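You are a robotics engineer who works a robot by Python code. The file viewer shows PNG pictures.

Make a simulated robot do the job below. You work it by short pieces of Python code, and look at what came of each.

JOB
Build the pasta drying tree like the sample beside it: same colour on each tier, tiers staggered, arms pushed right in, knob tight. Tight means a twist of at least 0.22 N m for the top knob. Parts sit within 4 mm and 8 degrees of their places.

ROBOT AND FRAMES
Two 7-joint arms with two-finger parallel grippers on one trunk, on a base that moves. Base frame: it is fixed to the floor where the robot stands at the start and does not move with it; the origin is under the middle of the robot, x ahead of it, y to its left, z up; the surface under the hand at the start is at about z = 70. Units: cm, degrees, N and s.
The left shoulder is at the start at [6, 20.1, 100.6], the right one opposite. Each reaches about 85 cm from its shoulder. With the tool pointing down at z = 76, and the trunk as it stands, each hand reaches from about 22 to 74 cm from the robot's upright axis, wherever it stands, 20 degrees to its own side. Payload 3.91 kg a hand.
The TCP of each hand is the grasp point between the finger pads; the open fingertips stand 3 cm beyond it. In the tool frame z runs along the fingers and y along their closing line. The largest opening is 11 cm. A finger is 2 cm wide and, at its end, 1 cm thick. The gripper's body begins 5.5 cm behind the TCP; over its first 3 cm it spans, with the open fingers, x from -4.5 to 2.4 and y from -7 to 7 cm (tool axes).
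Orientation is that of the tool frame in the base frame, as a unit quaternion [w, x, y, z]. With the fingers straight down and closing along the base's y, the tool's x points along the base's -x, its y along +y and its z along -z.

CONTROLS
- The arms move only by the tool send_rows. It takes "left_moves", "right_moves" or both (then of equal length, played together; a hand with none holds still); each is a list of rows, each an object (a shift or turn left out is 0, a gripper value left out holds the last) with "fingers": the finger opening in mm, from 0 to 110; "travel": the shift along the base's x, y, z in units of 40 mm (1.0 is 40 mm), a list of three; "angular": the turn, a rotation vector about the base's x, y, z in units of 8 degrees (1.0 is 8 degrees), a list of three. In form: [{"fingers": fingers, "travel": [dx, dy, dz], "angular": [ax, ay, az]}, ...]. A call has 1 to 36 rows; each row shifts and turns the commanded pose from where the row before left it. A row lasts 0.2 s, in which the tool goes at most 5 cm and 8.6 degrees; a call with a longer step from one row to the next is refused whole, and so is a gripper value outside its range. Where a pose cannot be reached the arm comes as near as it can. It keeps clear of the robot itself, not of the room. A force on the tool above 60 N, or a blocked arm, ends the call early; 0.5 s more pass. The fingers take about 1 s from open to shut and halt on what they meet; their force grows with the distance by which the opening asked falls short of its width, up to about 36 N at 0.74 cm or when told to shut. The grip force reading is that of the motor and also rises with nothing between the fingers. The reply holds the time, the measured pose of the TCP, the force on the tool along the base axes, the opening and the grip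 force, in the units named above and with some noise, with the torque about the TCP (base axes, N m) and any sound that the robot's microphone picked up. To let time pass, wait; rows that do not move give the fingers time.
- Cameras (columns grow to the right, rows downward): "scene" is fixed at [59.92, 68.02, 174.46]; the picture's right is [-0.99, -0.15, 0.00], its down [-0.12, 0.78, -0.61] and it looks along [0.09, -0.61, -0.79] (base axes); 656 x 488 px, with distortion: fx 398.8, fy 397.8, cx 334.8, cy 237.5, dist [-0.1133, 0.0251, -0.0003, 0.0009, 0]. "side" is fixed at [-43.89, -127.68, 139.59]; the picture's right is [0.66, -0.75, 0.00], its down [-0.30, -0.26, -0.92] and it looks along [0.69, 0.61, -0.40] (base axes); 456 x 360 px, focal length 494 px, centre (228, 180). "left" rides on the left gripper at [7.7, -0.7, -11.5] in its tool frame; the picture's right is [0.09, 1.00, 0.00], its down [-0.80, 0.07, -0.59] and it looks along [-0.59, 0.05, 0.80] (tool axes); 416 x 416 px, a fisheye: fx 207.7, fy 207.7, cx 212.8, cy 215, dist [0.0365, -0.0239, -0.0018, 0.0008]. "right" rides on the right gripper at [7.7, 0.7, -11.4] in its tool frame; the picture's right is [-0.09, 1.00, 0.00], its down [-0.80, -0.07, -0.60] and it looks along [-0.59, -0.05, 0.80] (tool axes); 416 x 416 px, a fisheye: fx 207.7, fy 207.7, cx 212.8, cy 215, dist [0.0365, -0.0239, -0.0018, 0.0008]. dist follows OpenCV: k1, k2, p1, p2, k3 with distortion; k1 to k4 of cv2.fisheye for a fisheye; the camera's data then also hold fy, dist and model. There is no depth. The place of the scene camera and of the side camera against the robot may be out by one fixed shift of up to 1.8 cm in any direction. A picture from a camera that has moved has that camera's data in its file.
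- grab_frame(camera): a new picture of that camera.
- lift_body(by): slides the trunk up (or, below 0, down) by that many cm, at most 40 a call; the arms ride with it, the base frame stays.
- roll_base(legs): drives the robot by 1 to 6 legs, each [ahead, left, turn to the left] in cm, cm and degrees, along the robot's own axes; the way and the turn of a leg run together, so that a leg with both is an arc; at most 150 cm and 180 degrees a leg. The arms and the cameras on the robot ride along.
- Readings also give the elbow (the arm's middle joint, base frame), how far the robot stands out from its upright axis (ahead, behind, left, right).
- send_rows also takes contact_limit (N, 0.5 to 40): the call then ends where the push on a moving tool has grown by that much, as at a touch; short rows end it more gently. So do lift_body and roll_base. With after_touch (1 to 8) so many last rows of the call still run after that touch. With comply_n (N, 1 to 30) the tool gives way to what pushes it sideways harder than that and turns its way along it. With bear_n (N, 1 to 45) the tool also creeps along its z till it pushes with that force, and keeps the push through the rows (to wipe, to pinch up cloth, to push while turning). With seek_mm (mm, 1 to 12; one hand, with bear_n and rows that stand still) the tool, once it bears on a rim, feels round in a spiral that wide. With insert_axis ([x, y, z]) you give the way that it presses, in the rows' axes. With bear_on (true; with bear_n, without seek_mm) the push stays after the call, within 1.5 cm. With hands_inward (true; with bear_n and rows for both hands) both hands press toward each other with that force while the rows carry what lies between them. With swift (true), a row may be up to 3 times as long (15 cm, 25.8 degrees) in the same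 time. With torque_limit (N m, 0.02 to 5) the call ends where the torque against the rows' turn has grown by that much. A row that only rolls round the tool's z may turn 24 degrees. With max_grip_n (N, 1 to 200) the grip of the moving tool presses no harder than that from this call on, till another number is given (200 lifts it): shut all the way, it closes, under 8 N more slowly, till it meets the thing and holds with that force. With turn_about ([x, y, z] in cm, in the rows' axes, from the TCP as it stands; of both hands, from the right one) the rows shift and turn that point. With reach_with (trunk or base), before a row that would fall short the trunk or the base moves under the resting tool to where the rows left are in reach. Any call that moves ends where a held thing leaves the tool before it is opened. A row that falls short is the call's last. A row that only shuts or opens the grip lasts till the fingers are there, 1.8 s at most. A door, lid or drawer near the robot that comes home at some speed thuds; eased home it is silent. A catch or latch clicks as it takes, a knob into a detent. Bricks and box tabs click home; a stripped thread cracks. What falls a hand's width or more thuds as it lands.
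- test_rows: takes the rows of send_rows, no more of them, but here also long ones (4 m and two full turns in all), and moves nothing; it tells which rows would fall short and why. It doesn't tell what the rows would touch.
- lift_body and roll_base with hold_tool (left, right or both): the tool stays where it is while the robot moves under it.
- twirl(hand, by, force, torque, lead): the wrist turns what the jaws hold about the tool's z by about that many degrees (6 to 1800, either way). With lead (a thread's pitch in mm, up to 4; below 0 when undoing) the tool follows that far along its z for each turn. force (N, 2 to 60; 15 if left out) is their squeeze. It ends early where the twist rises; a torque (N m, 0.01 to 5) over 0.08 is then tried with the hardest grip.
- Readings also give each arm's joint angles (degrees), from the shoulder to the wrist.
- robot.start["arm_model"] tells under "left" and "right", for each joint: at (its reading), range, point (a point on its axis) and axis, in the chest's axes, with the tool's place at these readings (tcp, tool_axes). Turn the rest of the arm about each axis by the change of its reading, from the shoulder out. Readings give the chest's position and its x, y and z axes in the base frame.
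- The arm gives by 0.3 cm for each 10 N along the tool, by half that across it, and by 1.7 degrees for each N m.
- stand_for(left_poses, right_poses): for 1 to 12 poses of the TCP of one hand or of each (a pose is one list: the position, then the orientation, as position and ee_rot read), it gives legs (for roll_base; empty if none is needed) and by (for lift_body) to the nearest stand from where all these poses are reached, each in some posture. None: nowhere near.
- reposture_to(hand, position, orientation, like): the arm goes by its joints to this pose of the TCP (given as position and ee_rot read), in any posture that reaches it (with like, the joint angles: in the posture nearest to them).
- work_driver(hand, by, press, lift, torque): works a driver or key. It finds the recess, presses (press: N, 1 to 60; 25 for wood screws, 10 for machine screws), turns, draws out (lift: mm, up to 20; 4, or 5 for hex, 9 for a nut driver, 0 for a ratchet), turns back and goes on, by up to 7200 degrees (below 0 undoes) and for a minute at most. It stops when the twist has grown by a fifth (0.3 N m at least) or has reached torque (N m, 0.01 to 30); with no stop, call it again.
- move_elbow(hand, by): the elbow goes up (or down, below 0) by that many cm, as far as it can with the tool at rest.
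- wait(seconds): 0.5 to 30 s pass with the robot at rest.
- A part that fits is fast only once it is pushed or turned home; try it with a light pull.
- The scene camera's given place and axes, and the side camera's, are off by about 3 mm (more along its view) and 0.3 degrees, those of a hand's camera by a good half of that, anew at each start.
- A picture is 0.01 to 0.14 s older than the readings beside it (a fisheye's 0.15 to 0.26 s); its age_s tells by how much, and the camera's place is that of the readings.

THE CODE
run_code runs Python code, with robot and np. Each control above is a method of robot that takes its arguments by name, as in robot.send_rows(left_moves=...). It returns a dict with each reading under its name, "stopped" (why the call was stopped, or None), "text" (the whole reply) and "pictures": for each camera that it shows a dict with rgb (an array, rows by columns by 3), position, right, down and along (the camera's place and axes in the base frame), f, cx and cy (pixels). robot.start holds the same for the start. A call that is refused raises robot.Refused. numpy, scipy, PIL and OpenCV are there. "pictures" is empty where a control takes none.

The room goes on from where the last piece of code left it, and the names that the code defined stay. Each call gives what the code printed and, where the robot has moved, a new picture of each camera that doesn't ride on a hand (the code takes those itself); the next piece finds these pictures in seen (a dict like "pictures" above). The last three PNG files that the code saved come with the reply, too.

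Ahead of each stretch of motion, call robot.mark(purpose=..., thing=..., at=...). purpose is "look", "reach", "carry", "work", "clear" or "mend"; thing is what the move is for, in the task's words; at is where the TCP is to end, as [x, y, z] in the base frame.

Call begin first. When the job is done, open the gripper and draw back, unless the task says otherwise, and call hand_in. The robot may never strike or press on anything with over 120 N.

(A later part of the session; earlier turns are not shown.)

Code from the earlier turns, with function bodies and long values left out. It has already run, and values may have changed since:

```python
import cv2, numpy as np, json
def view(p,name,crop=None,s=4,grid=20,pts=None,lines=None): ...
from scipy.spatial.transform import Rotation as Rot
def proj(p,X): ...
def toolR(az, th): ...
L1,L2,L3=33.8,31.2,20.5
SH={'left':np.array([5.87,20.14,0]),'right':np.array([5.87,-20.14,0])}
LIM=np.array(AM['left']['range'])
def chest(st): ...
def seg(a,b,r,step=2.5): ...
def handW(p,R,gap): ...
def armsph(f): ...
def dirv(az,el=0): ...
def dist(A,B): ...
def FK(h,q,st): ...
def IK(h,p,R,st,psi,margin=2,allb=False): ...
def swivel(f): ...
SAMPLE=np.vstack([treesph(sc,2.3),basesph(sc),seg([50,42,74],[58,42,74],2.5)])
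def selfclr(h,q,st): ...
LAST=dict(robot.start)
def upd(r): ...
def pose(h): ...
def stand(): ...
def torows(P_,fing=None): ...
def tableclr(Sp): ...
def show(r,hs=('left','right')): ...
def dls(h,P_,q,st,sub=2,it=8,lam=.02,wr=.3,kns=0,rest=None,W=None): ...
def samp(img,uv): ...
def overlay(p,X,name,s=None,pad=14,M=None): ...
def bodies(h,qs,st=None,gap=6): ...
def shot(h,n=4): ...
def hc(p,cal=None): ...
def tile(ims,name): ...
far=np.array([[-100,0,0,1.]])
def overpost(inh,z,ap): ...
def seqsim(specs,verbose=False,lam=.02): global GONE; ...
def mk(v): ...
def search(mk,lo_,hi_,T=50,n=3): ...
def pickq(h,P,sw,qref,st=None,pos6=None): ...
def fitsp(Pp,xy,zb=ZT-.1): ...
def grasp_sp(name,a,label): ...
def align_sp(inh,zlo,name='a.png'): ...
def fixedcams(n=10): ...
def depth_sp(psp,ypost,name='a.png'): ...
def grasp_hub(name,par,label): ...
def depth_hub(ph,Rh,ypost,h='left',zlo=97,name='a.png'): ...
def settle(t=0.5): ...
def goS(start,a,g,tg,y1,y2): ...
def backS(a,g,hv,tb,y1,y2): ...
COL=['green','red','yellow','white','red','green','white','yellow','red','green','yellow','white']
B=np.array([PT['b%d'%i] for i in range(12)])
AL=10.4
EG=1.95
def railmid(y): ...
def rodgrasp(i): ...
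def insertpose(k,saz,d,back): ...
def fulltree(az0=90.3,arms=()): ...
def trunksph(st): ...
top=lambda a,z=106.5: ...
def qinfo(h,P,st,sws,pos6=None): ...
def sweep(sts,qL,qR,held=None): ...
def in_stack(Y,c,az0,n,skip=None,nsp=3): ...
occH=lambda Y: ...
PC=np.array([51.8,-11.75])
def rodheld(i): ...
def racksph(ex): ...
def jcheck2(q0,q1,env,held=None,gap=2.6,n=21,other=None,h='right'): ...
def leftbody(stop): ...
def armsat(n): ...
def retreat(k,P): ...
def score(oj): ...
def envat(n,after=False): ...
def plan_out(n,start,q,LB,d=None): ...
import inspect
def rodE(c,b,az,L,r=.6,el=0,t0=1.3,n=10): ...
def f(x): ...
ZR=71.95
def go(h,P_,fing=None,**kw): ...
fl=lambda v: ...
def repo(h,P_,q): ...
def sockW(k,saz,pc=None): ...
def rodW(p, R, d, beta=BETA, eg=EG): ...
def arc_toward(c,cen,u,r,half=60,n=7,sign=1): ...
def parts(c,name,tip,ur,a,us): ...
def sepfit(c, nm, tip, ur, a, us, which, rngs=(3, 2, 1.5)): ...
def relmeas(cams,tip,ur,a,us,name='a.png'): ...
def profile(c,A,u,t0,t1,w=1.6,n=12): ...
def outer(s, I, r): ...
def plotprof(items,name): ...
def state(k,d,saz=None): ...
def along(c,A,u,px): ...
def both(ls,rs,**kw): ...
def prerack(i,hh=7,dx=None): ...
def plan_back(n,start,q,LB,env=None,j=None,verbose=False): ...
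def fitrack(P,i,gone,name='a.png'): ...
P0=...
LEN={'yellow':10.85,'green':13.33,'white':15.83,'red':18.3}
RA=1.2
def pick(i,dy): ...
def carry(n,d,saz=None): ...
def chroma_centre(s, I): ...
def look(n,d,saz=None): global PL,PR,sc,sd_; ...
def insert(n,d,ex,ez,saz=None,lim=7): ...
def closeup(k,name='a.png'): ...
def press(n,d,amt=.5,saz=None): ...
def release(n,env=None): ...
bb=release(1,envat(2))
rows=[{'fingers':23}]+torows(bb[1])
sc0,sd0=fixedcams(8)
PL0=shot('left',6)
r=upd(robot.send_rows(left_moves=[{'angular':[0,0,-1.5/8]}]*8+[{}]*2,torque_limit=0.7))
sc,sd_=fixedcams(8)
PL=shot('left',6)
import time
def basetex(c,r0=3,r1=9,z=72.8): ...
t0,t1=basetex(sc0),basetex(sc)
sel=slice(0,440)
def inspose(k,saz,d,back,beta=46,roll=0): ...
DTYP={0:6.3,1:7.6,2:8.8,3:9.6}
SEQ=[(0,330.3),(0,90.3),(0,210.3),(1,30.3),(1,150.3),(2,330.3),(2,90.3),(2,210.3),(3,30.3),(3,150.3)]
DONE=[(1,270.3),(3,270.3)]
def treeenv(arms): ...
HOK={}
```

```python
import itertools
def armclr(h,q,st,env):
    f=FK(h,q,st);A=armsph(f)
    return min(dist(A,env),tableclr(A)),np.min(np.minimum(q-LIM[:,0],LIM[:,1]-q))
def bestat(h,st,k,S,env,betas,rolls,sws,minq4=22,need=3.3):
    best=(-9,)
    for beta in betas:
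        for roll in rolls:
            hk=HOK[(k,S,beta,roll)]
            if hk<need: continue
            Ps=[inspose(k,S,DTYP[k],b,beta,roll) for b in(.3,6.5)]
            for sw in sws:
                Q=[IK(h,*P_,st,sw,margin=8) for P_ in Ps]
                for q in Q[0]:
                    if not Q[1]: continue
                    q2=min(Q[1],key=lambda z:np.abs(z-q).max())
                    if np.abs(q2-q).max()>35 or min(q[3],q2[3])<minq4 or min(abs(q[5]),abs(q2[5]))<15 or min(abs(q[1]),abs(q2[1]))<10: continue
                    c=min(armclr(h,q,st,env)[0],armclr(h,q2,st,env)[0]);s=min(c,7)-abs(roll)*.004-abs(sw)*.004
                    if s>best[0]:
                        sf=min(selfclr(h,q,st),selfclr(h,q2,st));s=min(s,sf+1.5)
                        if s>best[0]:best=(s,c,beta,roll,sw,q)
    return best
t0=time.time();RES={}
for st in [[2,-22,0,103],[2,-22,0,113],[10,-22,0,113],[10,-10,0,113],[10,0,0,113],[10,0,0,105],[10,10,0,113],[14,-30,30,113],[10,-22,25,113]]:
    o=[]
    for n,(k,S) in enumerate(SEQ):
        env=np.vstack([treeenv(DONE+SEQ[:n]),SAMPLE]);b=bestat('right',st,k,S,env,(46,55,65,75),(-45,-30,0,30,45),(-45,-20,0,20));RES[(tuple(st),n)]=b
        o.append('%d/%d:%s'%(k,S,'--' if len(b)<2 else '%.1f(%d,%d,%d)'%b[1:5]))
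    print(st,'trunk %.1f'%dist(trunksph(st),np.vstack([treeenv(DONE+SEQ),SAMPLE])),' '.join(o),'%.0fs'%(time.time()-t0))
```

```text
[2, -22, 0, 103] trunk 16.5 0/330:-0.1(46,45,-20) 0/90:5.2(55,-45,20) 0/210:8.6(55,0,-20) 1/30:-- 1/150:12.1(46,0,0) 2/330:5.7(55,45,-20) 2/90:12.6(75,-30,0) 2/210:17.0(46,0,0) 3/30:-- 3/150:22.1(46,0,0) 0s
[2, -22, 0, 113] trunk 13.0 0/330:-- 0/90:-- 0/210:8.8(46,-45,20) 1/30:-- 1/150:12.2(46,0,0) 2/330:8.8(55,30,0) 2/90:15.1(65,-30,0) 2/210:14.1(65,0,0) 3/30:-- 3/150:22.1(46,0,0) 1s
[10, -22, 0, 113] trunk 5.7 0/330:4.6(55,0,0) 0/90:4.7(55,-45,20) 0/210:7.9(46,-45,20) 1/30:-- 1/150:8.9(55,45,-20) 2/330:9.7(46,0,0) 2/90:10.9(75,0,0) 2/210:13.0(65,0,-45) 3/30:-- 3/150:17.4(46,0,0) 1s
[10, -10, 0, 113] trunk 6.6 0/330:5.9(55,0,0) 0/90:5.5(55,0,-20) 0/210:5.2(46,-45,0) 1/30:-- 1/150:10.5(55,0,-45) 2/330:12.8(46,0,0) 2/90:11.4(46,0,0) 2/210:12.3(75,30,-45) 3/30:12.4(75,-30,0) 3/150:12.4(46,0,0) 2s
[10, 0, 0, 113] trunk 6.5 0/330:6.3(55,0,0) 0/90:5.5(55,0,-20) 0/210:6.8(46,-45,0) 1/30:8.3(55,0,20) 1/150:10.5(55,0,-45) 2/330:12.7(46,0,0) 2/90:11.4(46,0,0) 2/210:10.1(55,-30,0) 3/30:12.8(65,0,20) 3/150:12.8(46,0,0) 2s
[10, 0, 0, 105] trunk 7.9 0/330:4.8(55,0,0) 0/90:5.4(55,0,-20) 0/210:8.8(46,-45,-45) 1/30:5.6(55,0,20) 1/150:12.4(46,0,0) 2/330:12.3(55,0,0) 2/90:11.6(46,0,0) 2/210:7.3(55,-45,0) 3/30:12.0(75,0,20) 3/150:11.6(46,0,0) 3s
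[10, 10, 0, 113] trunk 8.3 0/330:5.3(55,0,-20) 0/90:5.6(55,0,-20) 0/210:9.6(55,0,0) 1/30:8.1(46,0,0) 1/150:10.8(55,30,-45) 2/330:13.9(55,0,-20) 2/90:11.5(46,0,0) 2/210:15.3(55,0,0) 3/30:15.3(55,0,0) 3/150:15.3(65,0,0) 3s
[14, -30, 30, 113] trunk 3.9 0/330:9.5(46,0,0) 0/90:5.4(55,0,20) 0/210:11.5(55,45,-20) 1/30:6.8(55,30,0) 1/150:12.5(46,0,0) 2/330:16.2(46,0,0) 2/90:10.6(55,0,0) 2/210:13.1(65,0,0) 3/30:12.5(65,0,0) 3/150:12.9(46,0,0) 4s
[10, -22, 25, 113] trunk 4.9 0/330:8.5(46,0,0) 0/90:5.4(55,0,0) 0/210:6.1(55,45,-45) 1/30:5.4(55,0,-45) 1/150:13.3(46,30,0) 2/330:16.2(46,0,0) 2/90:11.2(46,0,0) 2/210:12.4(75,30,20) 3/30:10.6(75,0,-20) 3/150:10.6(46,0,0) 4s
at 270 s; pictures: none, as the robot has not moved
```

```python
def rackpose(i,beta,hh=0):
    b=B[i];gx=railmid(b[1]);g=np.array([gx,b[1]+(gx-b[0])*np.tan(np.radians(RA)),ZR]);R=toolR(RA,beta)
    return g-EG*R[:,2]+[0,0,hh],R
print([(i,round(LEN[COL[i]]-(railmid(B[i][1])-B[i][0]),1)) for i in range(2,12)])
for st in [[10,-2,0,112],[10,-2,0,106],[8,4,0,110]]:
    print('STAND',st)
    for i in(2,5,7,11):
        o=[]
        for sw in(-40,-20,0,20):
            for q in IK('right',*rackpose(i,52),st,sw,margin=5):
                if q[1]>0 or abs(q[0])<100: o.append('%d:%s s%.0f'%(sw,q.round().astype(int).tolist(),selfclr('right',q,st)))
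        print(' rod',i,' '.join(o))
    for n,(k,S) in enumerate(SEQ):
        env=np.vstack([treeenv(DONE+SEQ[:n]),SAMPLE]);o=[]
        for sw in(-30,0,20):
            for q in IK('right',*inspose(k,S,DTYP[k],3,52),st,sw,margin=5):
                if q[1]>0 and abs(q[4])<120: o.append('%d:%s c%.0f s%.0f'%(sw,q.round().astype(int).tolist(),armclr('right',q,st,env)[0],selfclr('right',q,st)))
        print(' ',k,S,' '.join(o))
```

```text
[(2, np.float64(5.8)), (3, np.float64(8.3)), (4, np.float64(9.6)), (5, np.float64(7.2)), (6, np.float64(8.3)), (7, np.float64(5.9)), (8, np.float64(9.7)), (9, np.float64(7.2)), (10, np.float64(5.9)), (11, np.float64(8.4))]
STAND [10, -2, 0, 112]
 rod 2 -40:[81, 66, 25, 120, -18, -32, -66] s11 -20:[63, 61, 6, 120, 148, 40, 142] s11 -20:[63, 61, 6, 120, -32, -40, -38] s11 0:[44, 62, -15, 120, 142, 50, 163] s11 0:[44, 62, -15, 120, -38, -50, -17] s11 20:[28, 69, -33, 120, -39, -61, 0] s11
 rod 5 -40:[91, 63, 32, 105, 146, 11, 126] s21 -40:[91, 63, 32, 105, -34, -11, -54] s21 -20:[74, 58, 11, 105, 120, 23, 164] s21 -20:[74, 58, 11, 105, -60, -23, -16] s21 0:[56, 58, -11, 105, -62, -38, 0] s21 20:[40, 63, -32, 105, -59, -52, 11] s21
 rod 7 -40:[93, 64, 35, 93, 48, 6, -138] s25 -40:[93, 64, 35, 93, -132, -6, 42] s25 -20:[78, 58, 14, 93, 87, 20, -164] s25 -20:[78, 58, 14, 93, -93, -20, 16] s25 0:[62, 58, -10, 93, 99, 35, -162] s25 0:[62, 58, -10, 93, -81, -35, 18] s25 20:[47, 63, -31, 93, 108, 50, -157] s25 20:[47, 63, -31, 93, -72, -50, 23] s25
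 rod 11 -40:[90, 71, 36, 60, 4, 30, -94] s32 -20:[80, 66, 15, 60, 37, 34, -113] s32 -20:[80, 66, 15, 60, -143, -34, 67] s32 0:[70, 66, -7, 60, 63, 41, -124] s32 0:[70, 66, -7, 60, -117, -41, 56] s32 20:[60, 69, -28, 60, 83, 51, -128] s32 20:[60, 69, -28, 60, -97, -51, 52] s32
  0 330.3 -30:[9, 70, 10, 63, -17, 73, -141] c5 s30 0:[-7, 71, -21, 63, 14, 73, -158] c7 s30
  0 90.3 -30:[-28, 76, 13, 82, -54, 70, 166] c7 s13 0:[-47, 76, -15, 82, -24, 57, 149] c7 s13 20:[-59, 81, -33, 82, -1, 54, 133] c6 s13
  0 210.3 -30:[21, 51, 9, 145, 7, -41, -58] c12 s1 0:[-13, 55, -25, 145, -21, -44, -14] c12 s1 20:[-30, 65, -42, 145, -33, -53, 9] c12 s1
  1 30.3 20:[-33, 82, -39, 45, 14, 92, 164] c8 s28
  1 150.3 -30:[-32, 53, 21, 131, -86, 57, 158] c14 s1 -30:[-32, 53, 21, 131, 94, -57, -22] c14 s1 0:[-65, 51, -15, 131, -69, 30, 149] c14 s1 0:[-65, 51, -15, 131, 111, -30, -31] c14 s1 20:[-84, 59, -36, 131, -32, 14, 116] c13 s1
  2 330.3 -30:[5, 58, 12, 57, -14, 90, -140] c14 s32 0:[-11, 59, -23, 57, 13, 90, -155] c15 s32 20:[-19, 64, -45, 57, 30, 94, -164] c14 s32
  2 90.3 -30:[-33, 62, 18, 80, -46, 86, 159] c13 s17 0:[-54, 62, -16, 80, -20, 75, 143] c14 s17 20:[-66, 67, -37, 80, -1, 72, 129] c14 s17
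  2 210.3 
  3 30.3 
  3 150.3 -30:[-26, 30, 41, 126, -58, 72, 133] c12 s11 0:[-82, 26, -24, 126, -36, 52, 112] c12 s11 20:[-106, 37, -56, 126, -13, 44, 89] c12 s6
STAND [10, -2, 0, 106]
 rod 2 -40:[83, 56, 31, 127, -10, -29, -69] s12 -20:[63, 50, 8, 127, 149, 36, 144] s12 -20:[63, 50, 8, 127, -31, -36, -36] s12 0:[40, 51, -17, 127, 139, 47, 167] s12 0:[40, 51, -17, 127, -41, -47, -13] s12 20:[22, 59, -38, 127, -44, -59, 4] s12
 rod 5 -40:[94, 54, 38, 112, 159, 7, 117] s20 -40:[94, 54, 38, 112, -21, -7, -63] s20 -20:[75, 47, 14, 112, -64, -20, -9] s20 0:[54, 47, -13, 112, -67, -36, 6] s20 20:[35, 54, -37, 112, 116, 52, -164] s20 20:[35, 54, -37, 112, -64, -52, 16] s20
 rod 7 -40:[96, 56, 40, 100, 16, 6, -102] s23 -40:[-84, -56, -140, 100, 16, 6, -102] s23 -20:[79, 49, 16, 100, 79, 19, -154] s23 -20:[79, 49, 16, 100, -101, -19, 26] s23 0:[60, 48, -11, 100, 94, 35, -156] s23 0:[60, 48, -11, 100, -86, -35, 24] s23 20:[42, 54, -36, 100, 103, 50, -152] s23 20:[42, 54, -36, 100, -77, -50, 28] s23
 rod 11 -40:[92, 62, 39, 67, 0, 31, -88] s30 -40:[-88, -62, -141, 67, 0, 31, -88] s30 -20:[81, 57, 16, 67, 34, 34, -109] s30 -20:[81, 57, 16, 67, -146, -34, 71] s30 0:[69, 57, -7, 67, 61, 42, -121] s30 0:[69, 57, -7, 67, -119, -42, 59] s30 20:[57, 60, -31, 67, 80, 53, -126] s30 20:[57, 60, -31, 67, -100, -53, 54] s30
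  0 330.3 -30:[7, 63, 11, 65, -15, 78, -140] c4 s30 0:[-10, 64, -22, 65, 13, 77, -157] c6 s30 20:[-19, 70, -43, 65, 32, 82, -167] c4 s30
  0 90.3 -30:[-29, 68, 15, 84, -51, 75, 164] c7 s14 0:[-50, 68, -16, 84, -23, 63, 146] c7 s14 20:[-62, 74, -35, 84, -1, 60, 130] c6 s14
  0 210.3 
  1 30.3 20:[-35, 77, -40, 45, 13, 98, 164] c6 s29
  1 150.3 -30:[-30, 42, 28, 131, -73, 61, 145] c14 s7 -30:[-30, 42, 28, 131, 107, -61, -35] c14 s7 0:[-70, 39, -19, 131, -51, 36, 128] c13 s7 20:[-91, 49, -44, 131, -18, 25, 97] c13 s7
  2 330.3 -30:[3, 54, 12, 54, -12, 97, -139] c12 s33 0:[-13, 55, -25, 54, 13, 98, -153] c14 s33 20:[-21, 60, -47, 54, 29, 101, -162] c12 s33
  2 90.3 -30:[-34, 57, 19, 77, -44, 93, 156] c13 s19 0:[-56, 56, -17, 77, -20, 83, 140] c14 s19 20:[-68, 62, -40, 77, -2, 80, 127] c14 s19
  2 210.3 0:[-120, 24, -124, 147, 37, 27, -68] c17 s2 20:[-102, 40, -118, 147, 59, 43, -91] c17 s2
  3 30.3 
  3 150.3 -30:[-21, 24, 50, 120, -52, 81, 124] c12 s14 0:[-90, 20, -33, 120, -31, 63, 103] c12 s10 20:[-115, 33, -66, 120, -13, 56, 84] c12 s6
STAND [8, 4, 0, 110]
 rod 2 -40:[85, 61, 31, 113, -18, -18, -65] s17 -20:[67, 55, 9, 113, 136, 27, 154] s17 -20:[67, 55, 9, 113, -44, -27, -26] s17 0:[48, 56, -14, 113, -51, -40, -5] s17 20:[31, 63, -35, 113, -51, -54, 10] s17
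 rod 5 -40:[90, 61, 35, 95, 51, 4, -137] s24 -40:[90, 61, 35, 95, -129, -4, 43] s24 -20:[75, 55, 13, 95, 90, 19, -163] s24 -20:[75, 55, 13, 95, -90, -19, 17] s24 0:[58, 55, -11, 95, 100, 34, -160] s24 0:[58, 55, -11, 95, -80, -34, 20] s24 20:[42, 61, -33, 95, 109, 49, -154] s24 20:[42, 61, -33, 95, -71, -49, 26] s24
 rod 7 -40:[90, 63, 36, 81, 8, 15, -95] s27 -20:[77, 58, 14, 81, 57, 23, -131] s27 -20:[77, 58, 14, 81, -123, -23, 49] s27 0:[63, 58, -9, 81, 81, 35, -141] s27 0:[63, 58, -9, 81, -99, -35, 39] s27 20:[49, 62, -32, 81, 96, 49, -142] s27 20:[49, 62, -32, 81, -84, -49, 38] s27
 rod 11 -40:[83, 75, 35, 38, 1, 44, -89] s35 -20:[77, 72, 15, 38, 26, 46, -99] s35 -20:[77, 72, 15, 38, -154, -46, 81] s35 0:[71, 72, -7, 38, 50, 50, -106] s35 0:[71, 72, -7, 38, -130, -50, 74] s35 20:[64, 74, -27, 38, 71, 56, -110] s35 20:[64, 74, -27, 38, -109, -56, 70] s35
  0 330.3 -30:[13, 69, 11, 55, -18, 81, -147] c4 s33 0:[-1, 70, -21, 55, 11, 80, -161] c5 s33
  0 90.3 -30:[-21, 69, 13, 89, -58, 69, 163] c7 s15 0:[-43, 70, -17, 89, -28, 54, 145] c7 s15 20:[-55, 76, -36, 89, -3, 50, 127] c6 s15
  0 210.3 -30:[39, 40, 16, 141, 9, -24, -72] c12 s6 0:[-2, 43, -28, 141, -40, -33, -10] c13 s6 20:[-20, 54, -50, 141, -52, -47, 11] c12 s6
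  1 30.3 0:[-22, 75, -20, 46, -7, 93, 166] c7 s31 20:[-28, 78, -40, 46, 11, 93, 158] c8 s31
  1 150.3 -30:[-20, 43, 21, 137, -90, 55, 150] c14 s3 -30:[-20, 43, 21, 137, 90, -55, -30] c14 s3 0:[-59, 43, -22, 137, -79, 27, 146] c14 s3 0:[-59, 43, -22, 137, 101, -27, -34] c14 s3 20:[-79, 53, -45, 137, -44, 9, 115] c13 s3
  2 330.3 -30:[9, 59, 11, 46, -15, 99, -146] c12 s34 0:[-4, 61, -23, 46, 10, 98, -158] c13 s34 20:[-11, 65, -45, 46, 27, 101, -166] c11 s34
  2 90.3 -30:[-27, 55, 17, 85, -48, 85, 155] c13 s19 0:[-50, 55, -19, 85, -23, 73, 137] c14 s19 20:[-63, 62, -42, 85, -4, 69, 123] c14 s19
  2 210.3 -30:[122, 9, 110, 144, -29, 16, -22] c17 s7 0:[-78, 19, -103, 144, 58, 26, -107] c17 s7 20:[-69, 36, -103, 144, 73, 44, -121] c17 s7 20:[-69, 36, -103, 144, -107, -44, 59] c17 s7
  3 30.3 
  3 150.3 -30:[-8, 20, 50, 130, -58, 71, 121] c16 s11 0:[-93, 19, -47, 130, -36, 50, 99] c16 s11 20:[-112, 34, -74, 130, -12, 42, 75] c16 s8
at 270 s; pictures: none, as the robot has not moved
```

```python
FLIP=np.diag([-1.,-1,1])
def inspose(k,saz,d,back,beta=46,roll=0,flip=False):
    a,u,m=sockW(k,saz);R=Rot.from_rotvec(np.radians(roll)*u).as_matrix()@toolR(saz-180,beta+AL)
    return a+(back+d)*u-EG*R[:,2],(R@FLIP if flip else R)
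DT2={0:6.8,1:8.2,2:9.3,3:10.6};HOKF={}
for n,(k,S) in enumerate(SEQ):
    env=treeenv(DONE+SEQ[:n]);row=[]
    for beta in(46,50,55,65,75):
        o=[]
        for roll in(-45,-30,-20,0,20,30,45):
            p,R=inspose(k,S,DT2[k],.3,beta,roll,True);H=handW(p,R,2.3);Hb=H[(H[:,:3]-p)@R[:,2]<-5.2]
            c=min(dist(Hb,env),tableclr(H),dist(H,env)+1.5);o.append(c);HOKF[(k,S,beta,roll)]=c
        row.append('%d:'%beta+' '.join('%.1f'%c for c in o))
    print(k,S,' | '.join(row))
def camfore(h,q,st):
    f=FK(h,q,st);cam=np.array([[*(f['p']+f['R']@[8.7,0,-12.9]),2.9]]);return dist(cam,seg(f['E'],f['W'],4.3,1))
print([(q6,round(camfore('right',[0,50,0,70,0,q6,0],stand()),1)) for q6 in(60,70,80,90,100,110)])
sc,sd_=fixedcams(8);tile([view(sd_,None,(170,0,270,100),8,10),view(sc,None,(385,0,500,135),6,10)],'a.png')
```

```text
0 330.3 46:4.1 4.1 4.1 2.8 4.1 4.1 1.7 | 50:4.1 4.1 4.0 1.9 3.3 3.9 1.0 | 55:4.1 4.1 3.3 0.8 2.4 3.3 0.4 | 65:4.1 3.8 2.0 -0.7 1.6 2.6 0.5 | 75:3.1 1.9 0.7 -3.4 0.7 0.9 0.0
0 90.3 46:4.1 4.1 4.1 2.8 4.1 4.1 4.1 | 50:4.1 4.1 4.0 1.9 4.0 4.1 4.1 | 55:4.1 4.1 3.3 0.8 3.3 4.1 4.1 | 65:4.1 3.8 2.0 -0.7 2.0 3.8 4.1 | 75:3.1 1.9 0.7 -3.4 0.7 1.9 3.1
0 210.3 46:1.7 4.1 4.1 2.8 4.1 4.1 4.1 | 50:1.0 3.9 3.3 1.9 4.0 4.1 4.1 | 55:0.4 3.3 2.4 0.8 3.3 4.1 4.1 | 65:0.5 2.6 1.6 -0.7 2.0 3.8 4.1 | 75:0.0 0.9 0.7 -3.4 0.7 1.9 3.1
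1 30.3 46:5.4 5.4 5.4 4.1 5.4 5.4 5.4 | 50:5.4 5.4 5.0 3.1 5.0 5.4 5.4 | 55:5.4 5.4 4.1 1.9 4.1 5.4 5.4 | 65:5.3 5.0 2.7 -0.2 2.7 5.0 5.3 | 75:4.1 3.3 1.2 -2.1 1.2 3.3 4.1
1 150.3 46:5.4 5.4 5.4 4.1 5.4 5.4 5.4 | 50:5.4 5.4 5.0 3.1 5.0 5.4 5.4 | 55:5.4 5.4 4.1 1.9 4.1 5.4 5.4 | 65:5.3 5.0 2.7 -0.2 2.7 5.0 5.3 | 75:4.1 3.3 1.2 -2.1 1.2 3.3 4.1
2 330.3 46:6.5 6.5 6.5 6.5 6.5 6.5 3.6 | 50:6.5 6.5 6.5 6.5 6.5 6.0 2.7 | 55:6.5 6.5 6.5 6.5 6.5 5.2 1.8 | 65:6.5 6.6 6.1 4.8 5.2 4.0 0.5 | 75:5.7 5.0 3.8 2.2 3.8 3.0 0.2
2 90.3 46:6.5 6.5 6.5 6.5 6.5 6.5 6.5 | 50:6.5 6.5 6.5 6.5 6.5 6.5 6.5 | 55:6.5 6.5 6.5 6.5 6.5 6.5 6.5 | 65:6.5 6.6 6.1 4.8 6.1 6.6 6.5 | 75:5.7 5.0 3.8 2.2 3.8 5.0 5.7
2 210.3 46:3.6 6.5 6.5 6.5 6.5 6.5 6.5 | 50:2.7 6.0 6.5 6.5 6.5 6.5 6.5 | 55:1.8 5.2 6.5 6.5 6.5 6.5 6.5 | 65:0.5 4.0 5.2 4.8 6.1 6.6 6.5 | 75:0.2 3.0 3.8 2.2 3.8 5.0 5.7
3 30.3 46:7.7 7.8 7.8 7.8 7.8 7.8 7.7 | 50:7.7 7.8 7.8 7.8 7.8 7.8 7.7 | 55:7.8 7.8 7.8 7.8 7.8 7.8 7.8 | 65:7.8 7.8 7.8 7.9 7.8 7.8 7.8 | 75:7.9 7.9 7.9 7.9 7.9 7.9 7.9
3 150.3 46:7.7 7.8 7.8 7.8 7.8 7.8 7.7 | 50:7.7 7.8 7.8 7.8 7.8 7.8 7.7 | 55:7.8 7.8 7.8 7.8 7.8 7.8 7.8 | 65:7.8 7.8 7.8 7.9 7.8 7.8 7.8 | 75:7.9 7.9 7.9 7.9 7.9 7.9 7.9
[(60, np.float64(3.7)), (70, np.float64(2.9)), (80, np.float64(1.8)), (90, np.float64(0.4)), (100, np.float64(-1.2)), (110, np.float64(-3.0))]
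at 270 s; pictures: a.png
```

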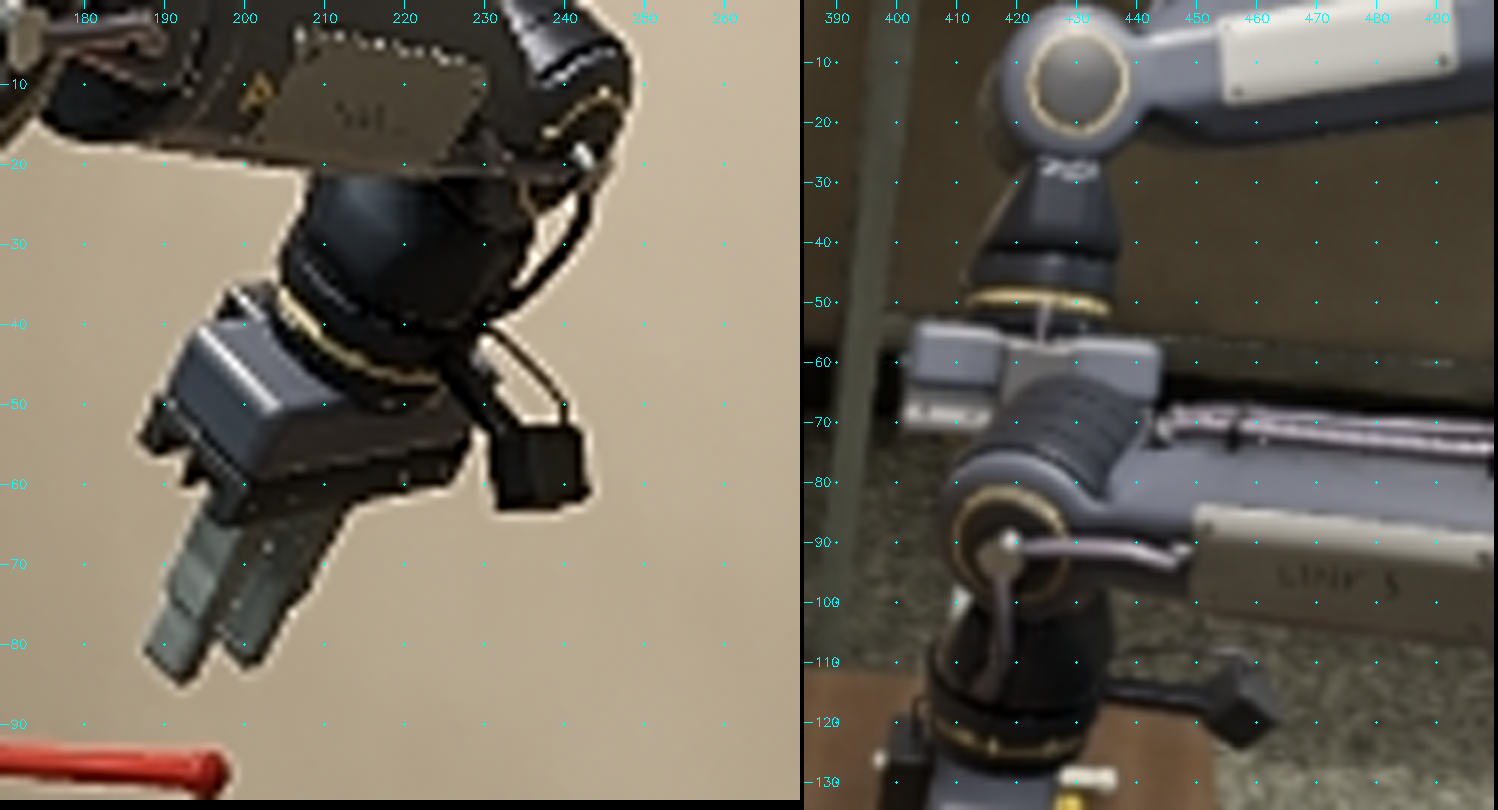

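```python
def bestatF(st,k,S,env,betas,rolls,sws,need=3.3,h='right'):
    best=(-9,)
    for beta in betas:
        for roll in rolls:
            hk=HOKF[(k,S,beta,roll)]
            if hk<need: continue
            Ps=[inspose(k,S,DT2[k],b,beta,roll,True) for b in(.3,6.5)]
            for sw in sws:
                Q=[[q for q in IK(h,*P_,st,sw,margin=8) if q[5]>0 and q[1]>0] for P_ in Ps]
                if not Q[0] or not Q[1]: continue
                q,q2=Q[0][0],Q[1][0]
                if np.abs(q2-q).max()>35 or min(q[3],q2[3])<25 or min(q[5],q2[5])<18 or min(q[1],q2[1])<12: continue
                c=min(armclr(h,q,st,env)[0],armclr(h,q2,st,env)[0]);cf=min(camfore(h,q,st),camfore(h,q2,st));s=min(c,7,cf*2+3,hk+2)-abs(roll)*.006-abs(sw)*.006
                if s>best[0]:
                    sf=min(selfclr(h,q,st),selfclr(h,q2,st));s=min(s,sf+1.5)
                    if s>best[0]:best=(s,c,cf,beta,roll,sw,q)
    return best
for st in [[10,-10,0,112],[10,-2,0,112],[10,6,0,112],[12,-6,0,112],[12,2,0,112],[12,-10,10,112],[10,-12,15,112],[8,-4,15,112]]:
    o=[]
    for n,(k,S) in enumerate(SEQ):
        env=np.vstack([treeenv(DONE+SEQ[:n]),SAMPLE]);b=bestatF(st,k,S,env,(46,50,55,65,75),(-45,-30,-20,0,20,30,45),(-40,-20,0,20))
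        o.append('%d/%d:%s'%(k,S,'--' if len(b)<2 else '%.1f,%.1f(%d,%d,%d)'%b[1:6]))
    print(st,'trunk %.1f'%dist(trunksph(st),np.vstack([treeenv(DONE+SEQ),SAMPLE])),' '.join(o))
    o=[]
    for i in(2,3,5,7,9,11):
        p,R=rackpose(i,50);Q=[q for q in IK('right',p,R@FLIP,st,0,margin=3) if q[5]>0 and q[1]>0]
        o.append('%d:%s'%(i,'--' if not Q else str(Q[0].round().astype(int).tolist())+'s%.0f'%selfclr('right',Q[0],st)))
    print('    ',' '.join(o))
```

```text
[10, -10, 0, 112] trunk 6.5 0/330:4.1,2.0(46,20,0) 0/90:7.3,4.4(65,-45,0) 0/210:5.7,4.2(55,-30,20) 1/30:6.3,1.5(75,45,0) 1/150:8.0,3.7(65,45,-40) 2/330:14.0,2.1(55,0,-20) 2/90:13.3,2.1(55,0,0) 2/210:12.6,4.4(75,30,-40) 3/30:12.4,-0.2(75,0,0) 3/150:12.4,4.3(46,0,0)
     2:[30, 72, -17, 127, 156, 66, -18]s5 3:[38, 68, -16, 124, 149, 60, -19]s7 5:[49, 62, -13, 116, 136, 49, -15]s13 7:[56, 59, -11, 107, 121, 41, -4]s20 9:[62, 58, -10, 95, 103, 37, 13]s24 11:[66, 60, -8, 81, 84, 37, 32]s27
[10, -2, 0, 112] trunk 6.3 0/330:4.4,0.8(46,20,20) 0/90:7.2,4.4(65,-30,0) 0/210:5.9,4.4(55,-30,0) 1/30:6.0,2.1(75,45,0) 1/150:8.3,4.4(75,45,0) 2/330:10.8,2.9(65,20,0) 2/90:11.4,2.3(46,0,0) 2/210:11.9,4.4(65,-20,0) 3/30:12.3,1.6(75,-20,20) 3/150:12.3,4.3(46,0,0)
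     2:[46, 63, -14, 119, 141, 53, -18]s11 3:[51, 61, -13, 115, 133, 48, -14]s14 5:[58, 58, -11, 105, 118, 40, -1]s21 7:[63, 58, -9, 93, 100, 37, 16]s25 9:[67, 61, -8, 78, 81, 38, 35]s28 11:[71, 66, -7, 60, 65, 43, 53]s32
[10, 6, 0, 112] trunk 7.1 0/330:4.0,0.5(46,20,0) 0/90:6.8,4.4(65,-30,0) 0/210:9.4,4.4(46,-30,0) 1/30:6.5,1.7(65,30,0) 1/150:8.2,4.4(75,45,0) 2/330:10.7,2.3(65,20,0) 2/90:11.4,3.2(46,0,0) 2/210:13.4,4.4(50,-20,0) 3/30:14.8,2.0(75,0,0) 3/150:14.8,4.4(55,0,0)
     2:[56, 59, -11, 109, 123, 42, -6]s18 3:[59, 58, -10, 103, 115, 40, 1]s22 5:[64, 59, -9, 91, 96, 37, 19]s25 7:[68, 62, -7, 76, 78, 39, 38]s29 9:[71, 67, -6, 56, 63, 44, 56]s32 11:[75, 79, -5, 26, 49, 56, 75]s36
[12, -6, 0, 112] trunk 4.3 0/330:6.1,2.1(50,-20,0) 0/90:7.3,4.4(65,-30,0) 0/210:5.7,4.2(55,-30,20) 1/30:7.9,2.5(75,45,0) 1/150:8.2,4.4(65,45,20) 2/330:15.3,2.2(55,0,-20) 2/90:12.2,2.2(50,0,0) 2/210:10.4,4.4(75,-20,0) 3/30:10.0,1.2(75,0,0) 3/150:10.0,4.3(50,0,0)
     2:[44, 67, -15, 125, 146, 61, -23]s7 3:[49, 64, -13, 122, 140, 54, -21]s10 5:[58, 59, -11, 113, 126, 45, -12]s16 7:[63, 58, -9, 102, 109, 39, 3]s22 9:[68, 59, -8, 89, 91, 38, 22]s26 11:[71, 62, -6, 73, 74, 40, 41]s29
[12, 2, 0, 112] trunk 4.5 0/330:5.9,2.2(50,-20,-20) 0/90:6.9,4.4(65,-30,0) 0/210:5.9,4.4(55,-30,0) 1/30:7.8,2.0(65,30,0) 1/150:8.0,4.1(75,45,-40) 2/330:10.7,2.8(65,20,0) 2/90:11.4,2.8(46,0,0) 2/210:9.1,4.4(65,-30,0) 3/30:11.4,2.0(75,0,0) 3/150:11.4,4.3(46,0,0)
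     2:[55, 60, -11, 116, 131, 48, -16]s14 3:[59, 59, -10, 111, 123, 44, -10]s17 5:[64, 58, -9, 100, 106, 39, 6]s23 7:[68, 59, -7, 87, 88, 38, 25]s26 9:[72, 63, -6, 70, 71, 41, 44]s30 11:[75, 70, -5, 48, 57, 48, 61]s34
[12, -10, 10, 112] trunk 4.7 0/330:8.3,2.5(46,-20,0) 0/90:7.3,4.4(65,-30,0) 0/210:5.7,3.7(65,45,-40) 1/30:8.9,2.0(65,30,0) 1/150:9.1,4.4(55,45,20) 2/330:16.2,2.3(55,0,0) 2/90:13.2,2.4(55,0,0) 2/210:13.3,4.3(75,45,-40) 3/30:7.8,1.6(75,0,0) 3/150:7.8,4.1(46,0,0)
     2:[58, 69, -10, 130, 147, 68, -30]s4 3:[65, 65, -8, 127, 141, 60, -30]s7 5:[74, 59, -6, 119, 128, 49, -21]s14 7:[79, 56, -4, 109, 113, 42, -7]s20 9:[83, 56, -2, 96, 96, 39, 12]s24 11:[86, 59, -1, 82, 79, 40, 30]s27
[10, -12, 15, 112] trunk 5.6 0/330:8.0,2.5(46,-20,0) 0/90:7.2,4.4(65,-45,0) 0/210:11.8,4.4(65,45,20) 1/30:8.7,1.8(65,30,0) 1/150:8.8,4.4(55,45,0) 2/330:16.2,2.3(55,0,0) 2/90:13.2,2.3(55,0,0) 2/210:13.3,4.3(75,45,-40) 3/30:8.9,1.3(75,0,0) 3/150:8.9,4.1(46,0,0)
     2:[59, 70, -10, 131, 150, 71, -29]s3 3:[67, 65, -8, 128, 144, 63, -29]s7 5:[77, 59, -4, 120, 131, 50, -22]s13 7:[83, 56, -2, 110, 116, 42, -9]s20 9:[88, 56, -1, 98, 99, 39, 9]s23 11:[91, 58, 0, 84, 82, 39, 28]s27
[8, -4, 15, 112] trunk 7.8 0/330:6.3,2.2(50,-20,0) 0/90:7.0,4.4(65,-45,0) 0/210:5.3,4.2(55,-30,20) 1/30:8.2,2.0(65,30,0) 1/150:8.7,4.4(65,45,0) 2/330:15.6,2.0(55,0,-20) 2/90:11.3,2.3(46,0,0) 2/210:10.6,4.4(75,-20,0) 3/30:10.5,1.9(75,-20,0) 3/150:10.5,4.3(46,0,0)
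     2:[69, 60, -7, 122, 137, 54, -22]s11 3:[74, 58, -6, 117, 130, 48, -18]s15 5:[81, 56, -3, 107, 115, 41, -4]s21 7:[85, 56, -2, 95, 97, 38, 14]s24 9:[88, 59, -1, 80, 80, 39, 33]s28 11:[91, 65, 0, 62, 65, 44, 50]s31
at 270 s; pictures: none, as the robot has not moved
```

```python
import os; print(os.cpu_count())
from scipy.interpolate import BSpline
from scipy.spatial.distance import cdist
def cfg2pose(c):
    # c: grip x,y,z, az, tilt, roll, beta
    u=dirv(c[3]+180,c[4]);R=Rot.from_rotvec(np.radians(c[5])*u).as_matrix()@toolR(c[3],c[6]+c[4])@FLIP
    return np.array(c[:3])-EG*R[:,2],R
def cfgs2poses(C):
    az,ti,ro,be=np.radians(C[:,3:7].T)
    # Rz(az) Ry(tilt) Rx(-roll) Ry(beta) * tool0
    M=Rot.from_euler('ZYX',np.c_[az,ti,-ro]).as_matrix()@Rot.from_euler('Y',be[:,None]).as_matrix()@(toolR(0,0)@FLIP)
    return C[:,:3]-EG*M[:,:,2],M
ct=np.array([[50,-10,90,33,10,25,55.]]);print(np.abs(cfg2pose(ct[0])[1]-cfgs2poses(ct)[1][0]).max())
def pose2cfg(p,R,beta,azref=0):
    M=R@(toolR(0,0)@FLIP).T@Rot.from_euler('Y',-np.radians(beta)).as_matrix();az,ti,ro=np.degrees(Rot.from_matrix(M).as_euler('ZYX'))
    az=(az-azref+180)%360-180+azref;return np.r_[p+EG*R[:,2],az,ti,-ro,beta]
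print(pose2cfg(*cfg2pose(ct[0]),55))
def spline(CP,v=4.0,w=7.2,acc=.9,N=160):
    CP=np.array(CP,float);n=len(CP);t=np.r_[[0]*3,np.linspace(0,1,n-2),[1]*3];C=BSpline(t,CP,3)(np.linspace(0,1,N))
    p,M=cfgs2poses(C);dp=np.linalg.norm(np.diff(p,axis=0),axis=1);da=np.degrees(np.arccos(np.clip((np.einsum('nij,nij->n',M[1:],M[:-1])-1)/2,-1,1)))
    ds=np.maximum(np.maximum(dp,da*v/w),1e-6);s=np.r_[0,np.cumsum(ds)]
    # speed limit from curvature and from starting / stopping (cm per row)
    T=np.diff(p,axis=0)/ds[:,None];kap=np.r_[0,np.linalg.norm(np.diff(T,axis=0),axis=1)/((ds[1:]+ds[:-1])/2),0]
    vel=np.minimum(v,np.sqrt(1.1*acc/np.maximum(kap,1e-6)));vel[0]=vel[-1]=.25
    for i in range(1,N): vel[i]=min(vel[i],np.sqrt(vel[i-1]**2+2*acc*ds[i-1]))
    for i in range(N-2,-1,-1): vel[i]=min(vel[i],np.sqrt(vel[i+1]**2+2*acc*.8*ds[i]))
    tt=np.r_[0,np.cumsum(ds/((vel[1:]+vel[:-1])/2))];nr=int(np.ceil(tt[-1]));tq=np.linspace(0,tt[-1],nr+1)
    Cq=np.c_[[np.interp(tq,tt,C[:,i]) for i in range(7)]].T;p,M=cfgs2poses(Cq)
    return list(zip(p,M)),tt[-1]
t0=time.time();Pq,T_=spline([ct[0]+np.r_[i*8,0,0,i*20,0,0,0] for i in range(6)]);print(len(Pq),time.time()-t0)
t0=time.time();qs=dls('right',Pq,LAST['right_joint angles'],stand(),sub=1,it=3);print(time.time()-t0)
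```

```text
2
1.1102230246251565e-16
[ 50. -10.  90.  33.  10.  25.  55.]
20 0.003731966018676758
0.01661515235900879
at 270 s; pictures: none, as the robot has not moved
```

```python
def heldF(col,d,beta):
    u=np.array([np.sin(np.radians(beta)),0,np.cos(np.radians(beta))]);g=np.array([0,0,EG]);L=LEN[col]
    return np.vstack([seg(g+(d-.5)*u,g+(d-L)*u,.65,1),[[*(g+(d-L)*u),.95]]])
def rackcfg(i,beta,sh=0,hh=0):
    b=B[i];gx=railmid(b[1])-sh;return np.r_[gx,b[1]+(gx-b[0])*np.tan(np.radians(RA)),ZR+hh,RA,0,0,beta],LEN[COL[i]]-(gx-b[0])
def inscfg(k,S,d,back,beta,roll):
    a,u,m=sockW(k,S);return np.r_[a+(back+d)*u,(S%360)-180,AL,roll,beta]
c_,d_=rackcfg(2,50);p_,R_=cfg2pose(c_);H_=heldF('yellow',d_,50);print((H_[[0,-1],:3]@R_.T+p_).round(2),B[2])
TS={}
def evalpath(P_,q,st,env,held,gap,other,needH,sub=1):
    key=tuple(np.round(st,1))
    if key not in TS: TS[key]=trunksph(st)
    qs=dls('right',P_,q,st,sub=sub,it=3);o=[]
    for (p,R),qq,nh in zip(P_,qs,needH):
        f=FK('right',qq,st);A=armsph(f);H=handW(p,R,gap)
        if held is not None:H=np.vstack([H,np.c_[held[:,:3]@R.T+p,held[:,3]]])
        Fo=np.vstack([seg(f['E']*.5+f['W']*.5,f['W'],4.4),H]);cam=p+R@[8.7,0,-12.9];w=f['E']-f['W'];w/=np.linalg.norm(w);t=max((cam-f['W'])@w,0)
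        o.append([dist(A,env),min(dist(H,env),tableclr(H)+.2)-nh,dist(Fo,np.vstack([TS[key],seg(f['M'],f['S'],7.5)])),dist(np.vstack([A,H]),other),qq[5],np.min(np.minimum(qq-LIM[:,0],LIM[:,1]-qq)),np.linalg.norm(cam-f['W']-t*w)-7.2,qq[1],qq[3],swivel(f),np.linalg.norm(f['p']-p)])
    return np.array(qs),np.array(o)
WANT=np.array([5.5,0,4,6,24,10,1.4,14,28]);WT=np.array([3,6,2,1,.25,.25,8,.2,.2])
def pathcost(qs,o,T,swt=None):
    v=np.maximum(WANT-o[:,:9],0);c=T+(WT*(v.max(0)+.15*v.sum(0))).sum()+20*o[1:,10].max()+.25*max(np.abs(np.diff(qs,axis=0)).max()-13,0)
    return c+(0 if swt is None else .05*abs(o[-1,9]-swt))
def es(f,x0,sig,iters=25,lam=12,seed=0):
    rg=np.random.default_rng(seed);x=np.array(x0,float);sig=np.array(sig,float);bx,bf=x.copy(),f(x);mu=lam//3;w=np.log(mu+.5)-np.log(np.arange(1,mu+1));w/=w.sum();s=1.
    for it in range(iters):
        Z=rg.standard_normal((lam//2,len(x)));Z=np.vstack([Z,-Z]);X=x+s*sig*Z;F=np.array([f(z) for z in X]);k=np.argsort(F)[:mu]
        if F[k[0]]<bf: bx,bf=X[k[0]].copy(),F[k[0]];s*=1.0
        else: s*=.82
        x=.5*(w@X[k])+.5*(w@X[k] if F[k[0]]<=bf else bx)
    return bx,bf
def rackenv(gone):
    o=[racksph(gone)]+[seg([railmid(-31)+dx,-31,71.2],[railmid(-73)+dx,-73,71.2],.7,1.2) for dx in(-3.4,3.4)]
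    return np.vstack(o)
def needs(P_,a,b):
    p=np.array([x[0] for x in P_]);d0=np.linalg.norm(p-p[0],axis=1);d1=np.linalg.norm(p-p[-1],axis=1)
    return np.minimum(4.5,np.minimum(a[0]+a[1]*d0,b[0]+b[1]*d1))
def summ(o): return dict(zip(['arm','hand+','self','other','q6','lim','cam','q2','q4'],o[:,:9].min(0).round(1).tolist())),'sw',o[[0,-1],9].round().tolist(),'err %.2f'%o[1:,10].max()
def initvia(c0,c1,kind):
    V=np.array([c0+(c1-c0)*t for t in(.25,.5,.75)])
    if kind=='right': V[:,:3]=[[52,min(c0[1],c1[1],-46),86],[66,-46,92],[72,-32,max(c0[2],c1[2])+4]]
    elif kind=='over':
        a,b=(c0,c1) if c0[1]<c1[1] else (c1,c0);Z=np.array([[41,min(a[1],-42),106],[46,-22,122],[(46+b[0])/2,b[1],114]]);V[:,:3]=Z if c0[1]<c1[1] else Z[::-1]
    if kind=='right' and c0[1]>c1[1]: V[:,:3]=V[::-1,:3].copy()
    if kind=='near': V[:,2]+=5;V[:,0]-=2
    return V
KIND={330:'right',90:'over',30:'over',150:'over',210:'near'}
BACK=6.0
def opt_out(i,k,S,beta,roll,sh,q,st,arms,gone,other,start=None,V0=None,iters=20,sig=1,d=None,freeroll=True):
    c0,d0=rackcfg(i,beta,sh);d=d or d0;c0=c0 if start is None else start;env=np.vstack([treeenv(arms),SAMPLE,rackenv(gone+[i])]);held=heldF(COL[i],d,beta)
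    def build(x):
        ro=x[-1] if freeroll else roll;c1=inscfg(k,S,d,BACK,beta,ro);V=np.c_[x[:-1].reshape(3,6),[beta]*3];up=np.r_[0,0,1,0,0,0,0]
        P_,T=spline([c0,c0+2.5*up,c0+7*up,*V,inscfg(k,S,d,BACK+4,beta,ro),c1]);Pin=[cfg2pose(inscfg(k,S,d,b,beta,ro)) for b in(3,.3)]
        return P_,T,Pin
    def ev(x):
        P_,T,Pin=build(x);nd=np.r_[needs(P_,(-.6,.65),(2.0,.45)),0,0];qs,o=evalpath(P_+Pin,q,st,env,held,1.1,other,nd)
        p,R=Pin[-1];H=handW(p,R,2.3);Hb=H[(H[:,:3]-p)@R[:,2]<-5.2];o[-2:,1]=min(dist(Hb,env),dist(H,env)+1.5)-3.4
        return P_,T,qs,o
    def f(x):
        P_,T,qs,o=ev(x);return pathcost(qs,o,T)+.02*abs(x[-1])
    V=initvia(c0,inscfg(k,S,d,BACK,beta,roll),KIND[int(S)]) if V0 is None else V0
    x,c=es(f,np.r_[V[:,:6].ravel(),roll],sig*np.r_[[3,3,3,9,5,8]*3,4 if freeroll else 0],iters)
    P_,T,qs,o=ev(x);return dict(cost=c,P=P_,T=T,qs=qs,o=o,V=np.c_[x[:-1].reshape(3,6),[beta]*3],roll=x[-1],d=d,beta=beta)
STC=[10,1,5,112]
qL=pickq('left',(np.array([30,30,124.]),toolR(0,80)),-10,np.array([0,20,0,120,0,50,0]),STC);LBC=bodies('left',[qL],STC,3.2)[0];print(qL.round())
def qrack(i,beta,sh,st,sw=0,hh=0): return [q for q in IK('right',*cfg2pose(rackcfg(i,beta,sh,hh)[0]),st,sw,margin=3) if q[5]>0 and q[1]>0][0]
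t0=time.time();R1=opt_out(7,0,330.3,50,-20,1,qrack(7,50,1,STC,-10),STC,DONE,[0,1],LBC,iters=25);print(time.time()-t0,R1['cost'],R1['T'],R1['roll'],summ(R1['o']));print(R1['V'].round())
```

```text
[[ 50.62 -39.9   71.95]
 [ 40.27 -40.12  71.95]] [ 40.27 -40.12  72.17]
[ 62. -46.  28. 114.  11.  88. -43.]
15.649924755096436 26.81333802112602 26.478528442220725 -16.434336083925093 ({'arm': 6.4, 'hand+': 0.1, 'self': 25.0, 'other': 14.3, 'q6': 30.8, 'lim': 18.5, 'cam': 1.6, 'q2': 44.9, 'q4': 35.6}, 'sw', [-10.0, -11.0], 'err 0.00')
[[ 54. -63.  91.  41.   7.  -1.  50.]
 [ 65. -45.  91.  77.   6.  -6.  50.]
 [ 67. -31.  93. 105.  11.  -7.  50.]]
at 270 s; pictures: none, as the robot has not moved
```

```python
def opt_back(c0,S,j,beta,sh,q,st,arms,gone,other,V0=None,iters=20,sig=1,hh=5,swt=-5):
    env=np.vstack([treeenv(arms),SAMPLE,rackenv(gone)]);c1=rackcfg(j,beta,sh,hh)[0];z=np.r_[cfg2pose(c0)[1][:,2],0,0,0,0];up=np.r_[0,0,1,0,0,0,0]
    def ev(x):
        V=x.reshape(3,7).copy();V[:,6]=c0[6]+(beta-c0[6])*np.array([.25,.5,.75]);P_,T=spline([c0,c0-2*z,c0-5.5*z,*V,c1+3.5*up,c1])
        qs,o=evalpath(P_,q,st,env,None,2.3,other,needs(P_,(-.3,.55),(2.6,.4)));return P_,T,qs,o,V
    def f(x):
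        P_,T,qs,o,V=ev(x);o=o.copy();o[:2,6]=np.maximum(o[:2,6],1.4);return pathcost(qs,o,T,swt)
    V=initvia(c0,c1,KIND[int(S)]) if V0 is None else V0
    x,c=es(f,V.ravel(),sig*np.array([3,3,3,9,5,8,0]*3),iters);P_,T,qs,o,V=ev(x);return dict(cost=c,P=P_,T=T,qs=qs,o=o,V=V)
JOB=[(10,0,330.3,50,-18,1),(2,0,90.3,58,-30,1),(7,0,210.3,50,-30,1),(5,1,30.3,65,30,1),(9,1,150.3,60,35,1),(11,2,330.3,60,0,.5),(3,2,90.3,55,0,.5),(6,2,210.3,62,-20,.5),(4,3,30.3,75,0,.5),(8,3,150.3,55,0,.5)]
def ctx(n): return DONE+[(j[1],j[2]) for j in JOB[:n]],[0,1]+[j[0] for j in JOB[:n]]
SIMO={};SIMB={}
def simcycle(n,q,st,iters=22):
    i,k,S,beta,roll,sh=JOB[n];arms,gone=ctx(n)
    Ro=opt_out(i,k,S,beta,roll,sh,q,st,arms,gone,LBC,V0=SIMO[n]['V'] if n in SIMO else None,iters=iters);SIMO[n]=Ro
    print(n,'out %.1f T %.1f roll %.0f'%(Ro['cost'],Ro['T'],Ro['roll']),summ(Ro['o']))
    if n==9: return Ro['qs'][-1]
    arms,gone=ctx(n+1);j=JOB[n+1];c0=inscfg(k,S,Ro['d'],.3,beta,Ro['roll'])
    Rb=opt_back(c0,S,j[0],j[3],j[5],Ro['qs'][-1],st,arms,gone,LBC,V0=SIMB[n]['V'] if n in SIMB else Ro['V'][::-1]+[0,0,3,0,0,0,0],iters=iters);SIMB[n]=Rb
    print(n,'back %.1f T %.1f'%(Rb['cost'],Rb['T']),summ(Rb['o']))
    return dls('right',[Rb['P'][-1],cfg2pose(rackcfg(j[0],j[3],j[5])[0])],Rb['qs'][-1],st)[-1]
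t0=time.time();QS={0:qrack(10,50,1,STC,-5)}
for n in range(3): QS[n+1]=simcycle(n,QS[n],STC)
print(time.time()-t0)
c=hc(P0);X=np.vstack([np.array([[railmid(y)+dx,y,z] for y in np.arange(-31,-46,-.5)]) for dx,z in((-3.05,71.4),(3.05,71.4))]);overlay(c,X,'a.png',s=6,pad=15);
```

```text
0 out 26.7 T 26.4 roll -16 ({'arm': 6.4, 'hand+': 0.0, 'self': 25.2, 'other': 14.3, 'q6': 41.5, 'lim': 21.3, 'cam': 1.9, 'q2': 47.6, 'q4': 40.3}, 'sw', [-5.0, -16.0], 'err 0.00')
0 back 30.5 T 27.8 ({'arm': 7.1, 'hand+': -0.3, 'self': 14.5, 'other': 14.3, 'q6': 26.4, 'lim': 26.7, 'cam': 3.1, 'q2': 23.2, 'q4': 60.7}, 'sw', [-16.0, -8.0], 'err 0.00')
1 out 161.4 T 30.7 roll -25 ({'arm': 4.9, 'hand+': -0.5, 'self': 6.3, 'other': 7.8, 'q6': -76.4, 'lim': 0.0, 'cam': 2.3, 'q2': -27.5, 'q4': 100.4}, 'sw', [-6.0, 24.0], 'err 0.22')
1 back 137.3 T 32.8 ({'arm': 9.4, 'hand+': -0.4, 'self': 8.7, 'other': 7.8, 'q6': -58.3, 'lim': 0.0, 'cam': 3.5, 'q2': -20.0, 'q4': 93.4}, 'sw', [24.0, 43.0], 'err 0.01')
2 out 20.5 T 16.1 roll -35 ({'arm': 5.9, 'hand+': 0.0, 'self': 2.7, 'other': 14.3, 'q6': 63.5, 'lim': 17.1, 'cam': 3.5, 'q2': 52.4, 'q4': 87.9}, 'sw', [44.0, 23.0], 'err 0.00')
2 back 21.6 T 16.0 ({'arm': 5.9, 'hand+': -0.4, 'self': 6.9, 'other': 14.3, 'q6': 55.7, 'lim': 16.6, 'cam': 3.9, 'q2': 39.3, 'q4': 105.7}, 'sw', [23.0, 41.0], 'err 0.00')
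80.86467719078064
at 270 s; pictures: a.png
```

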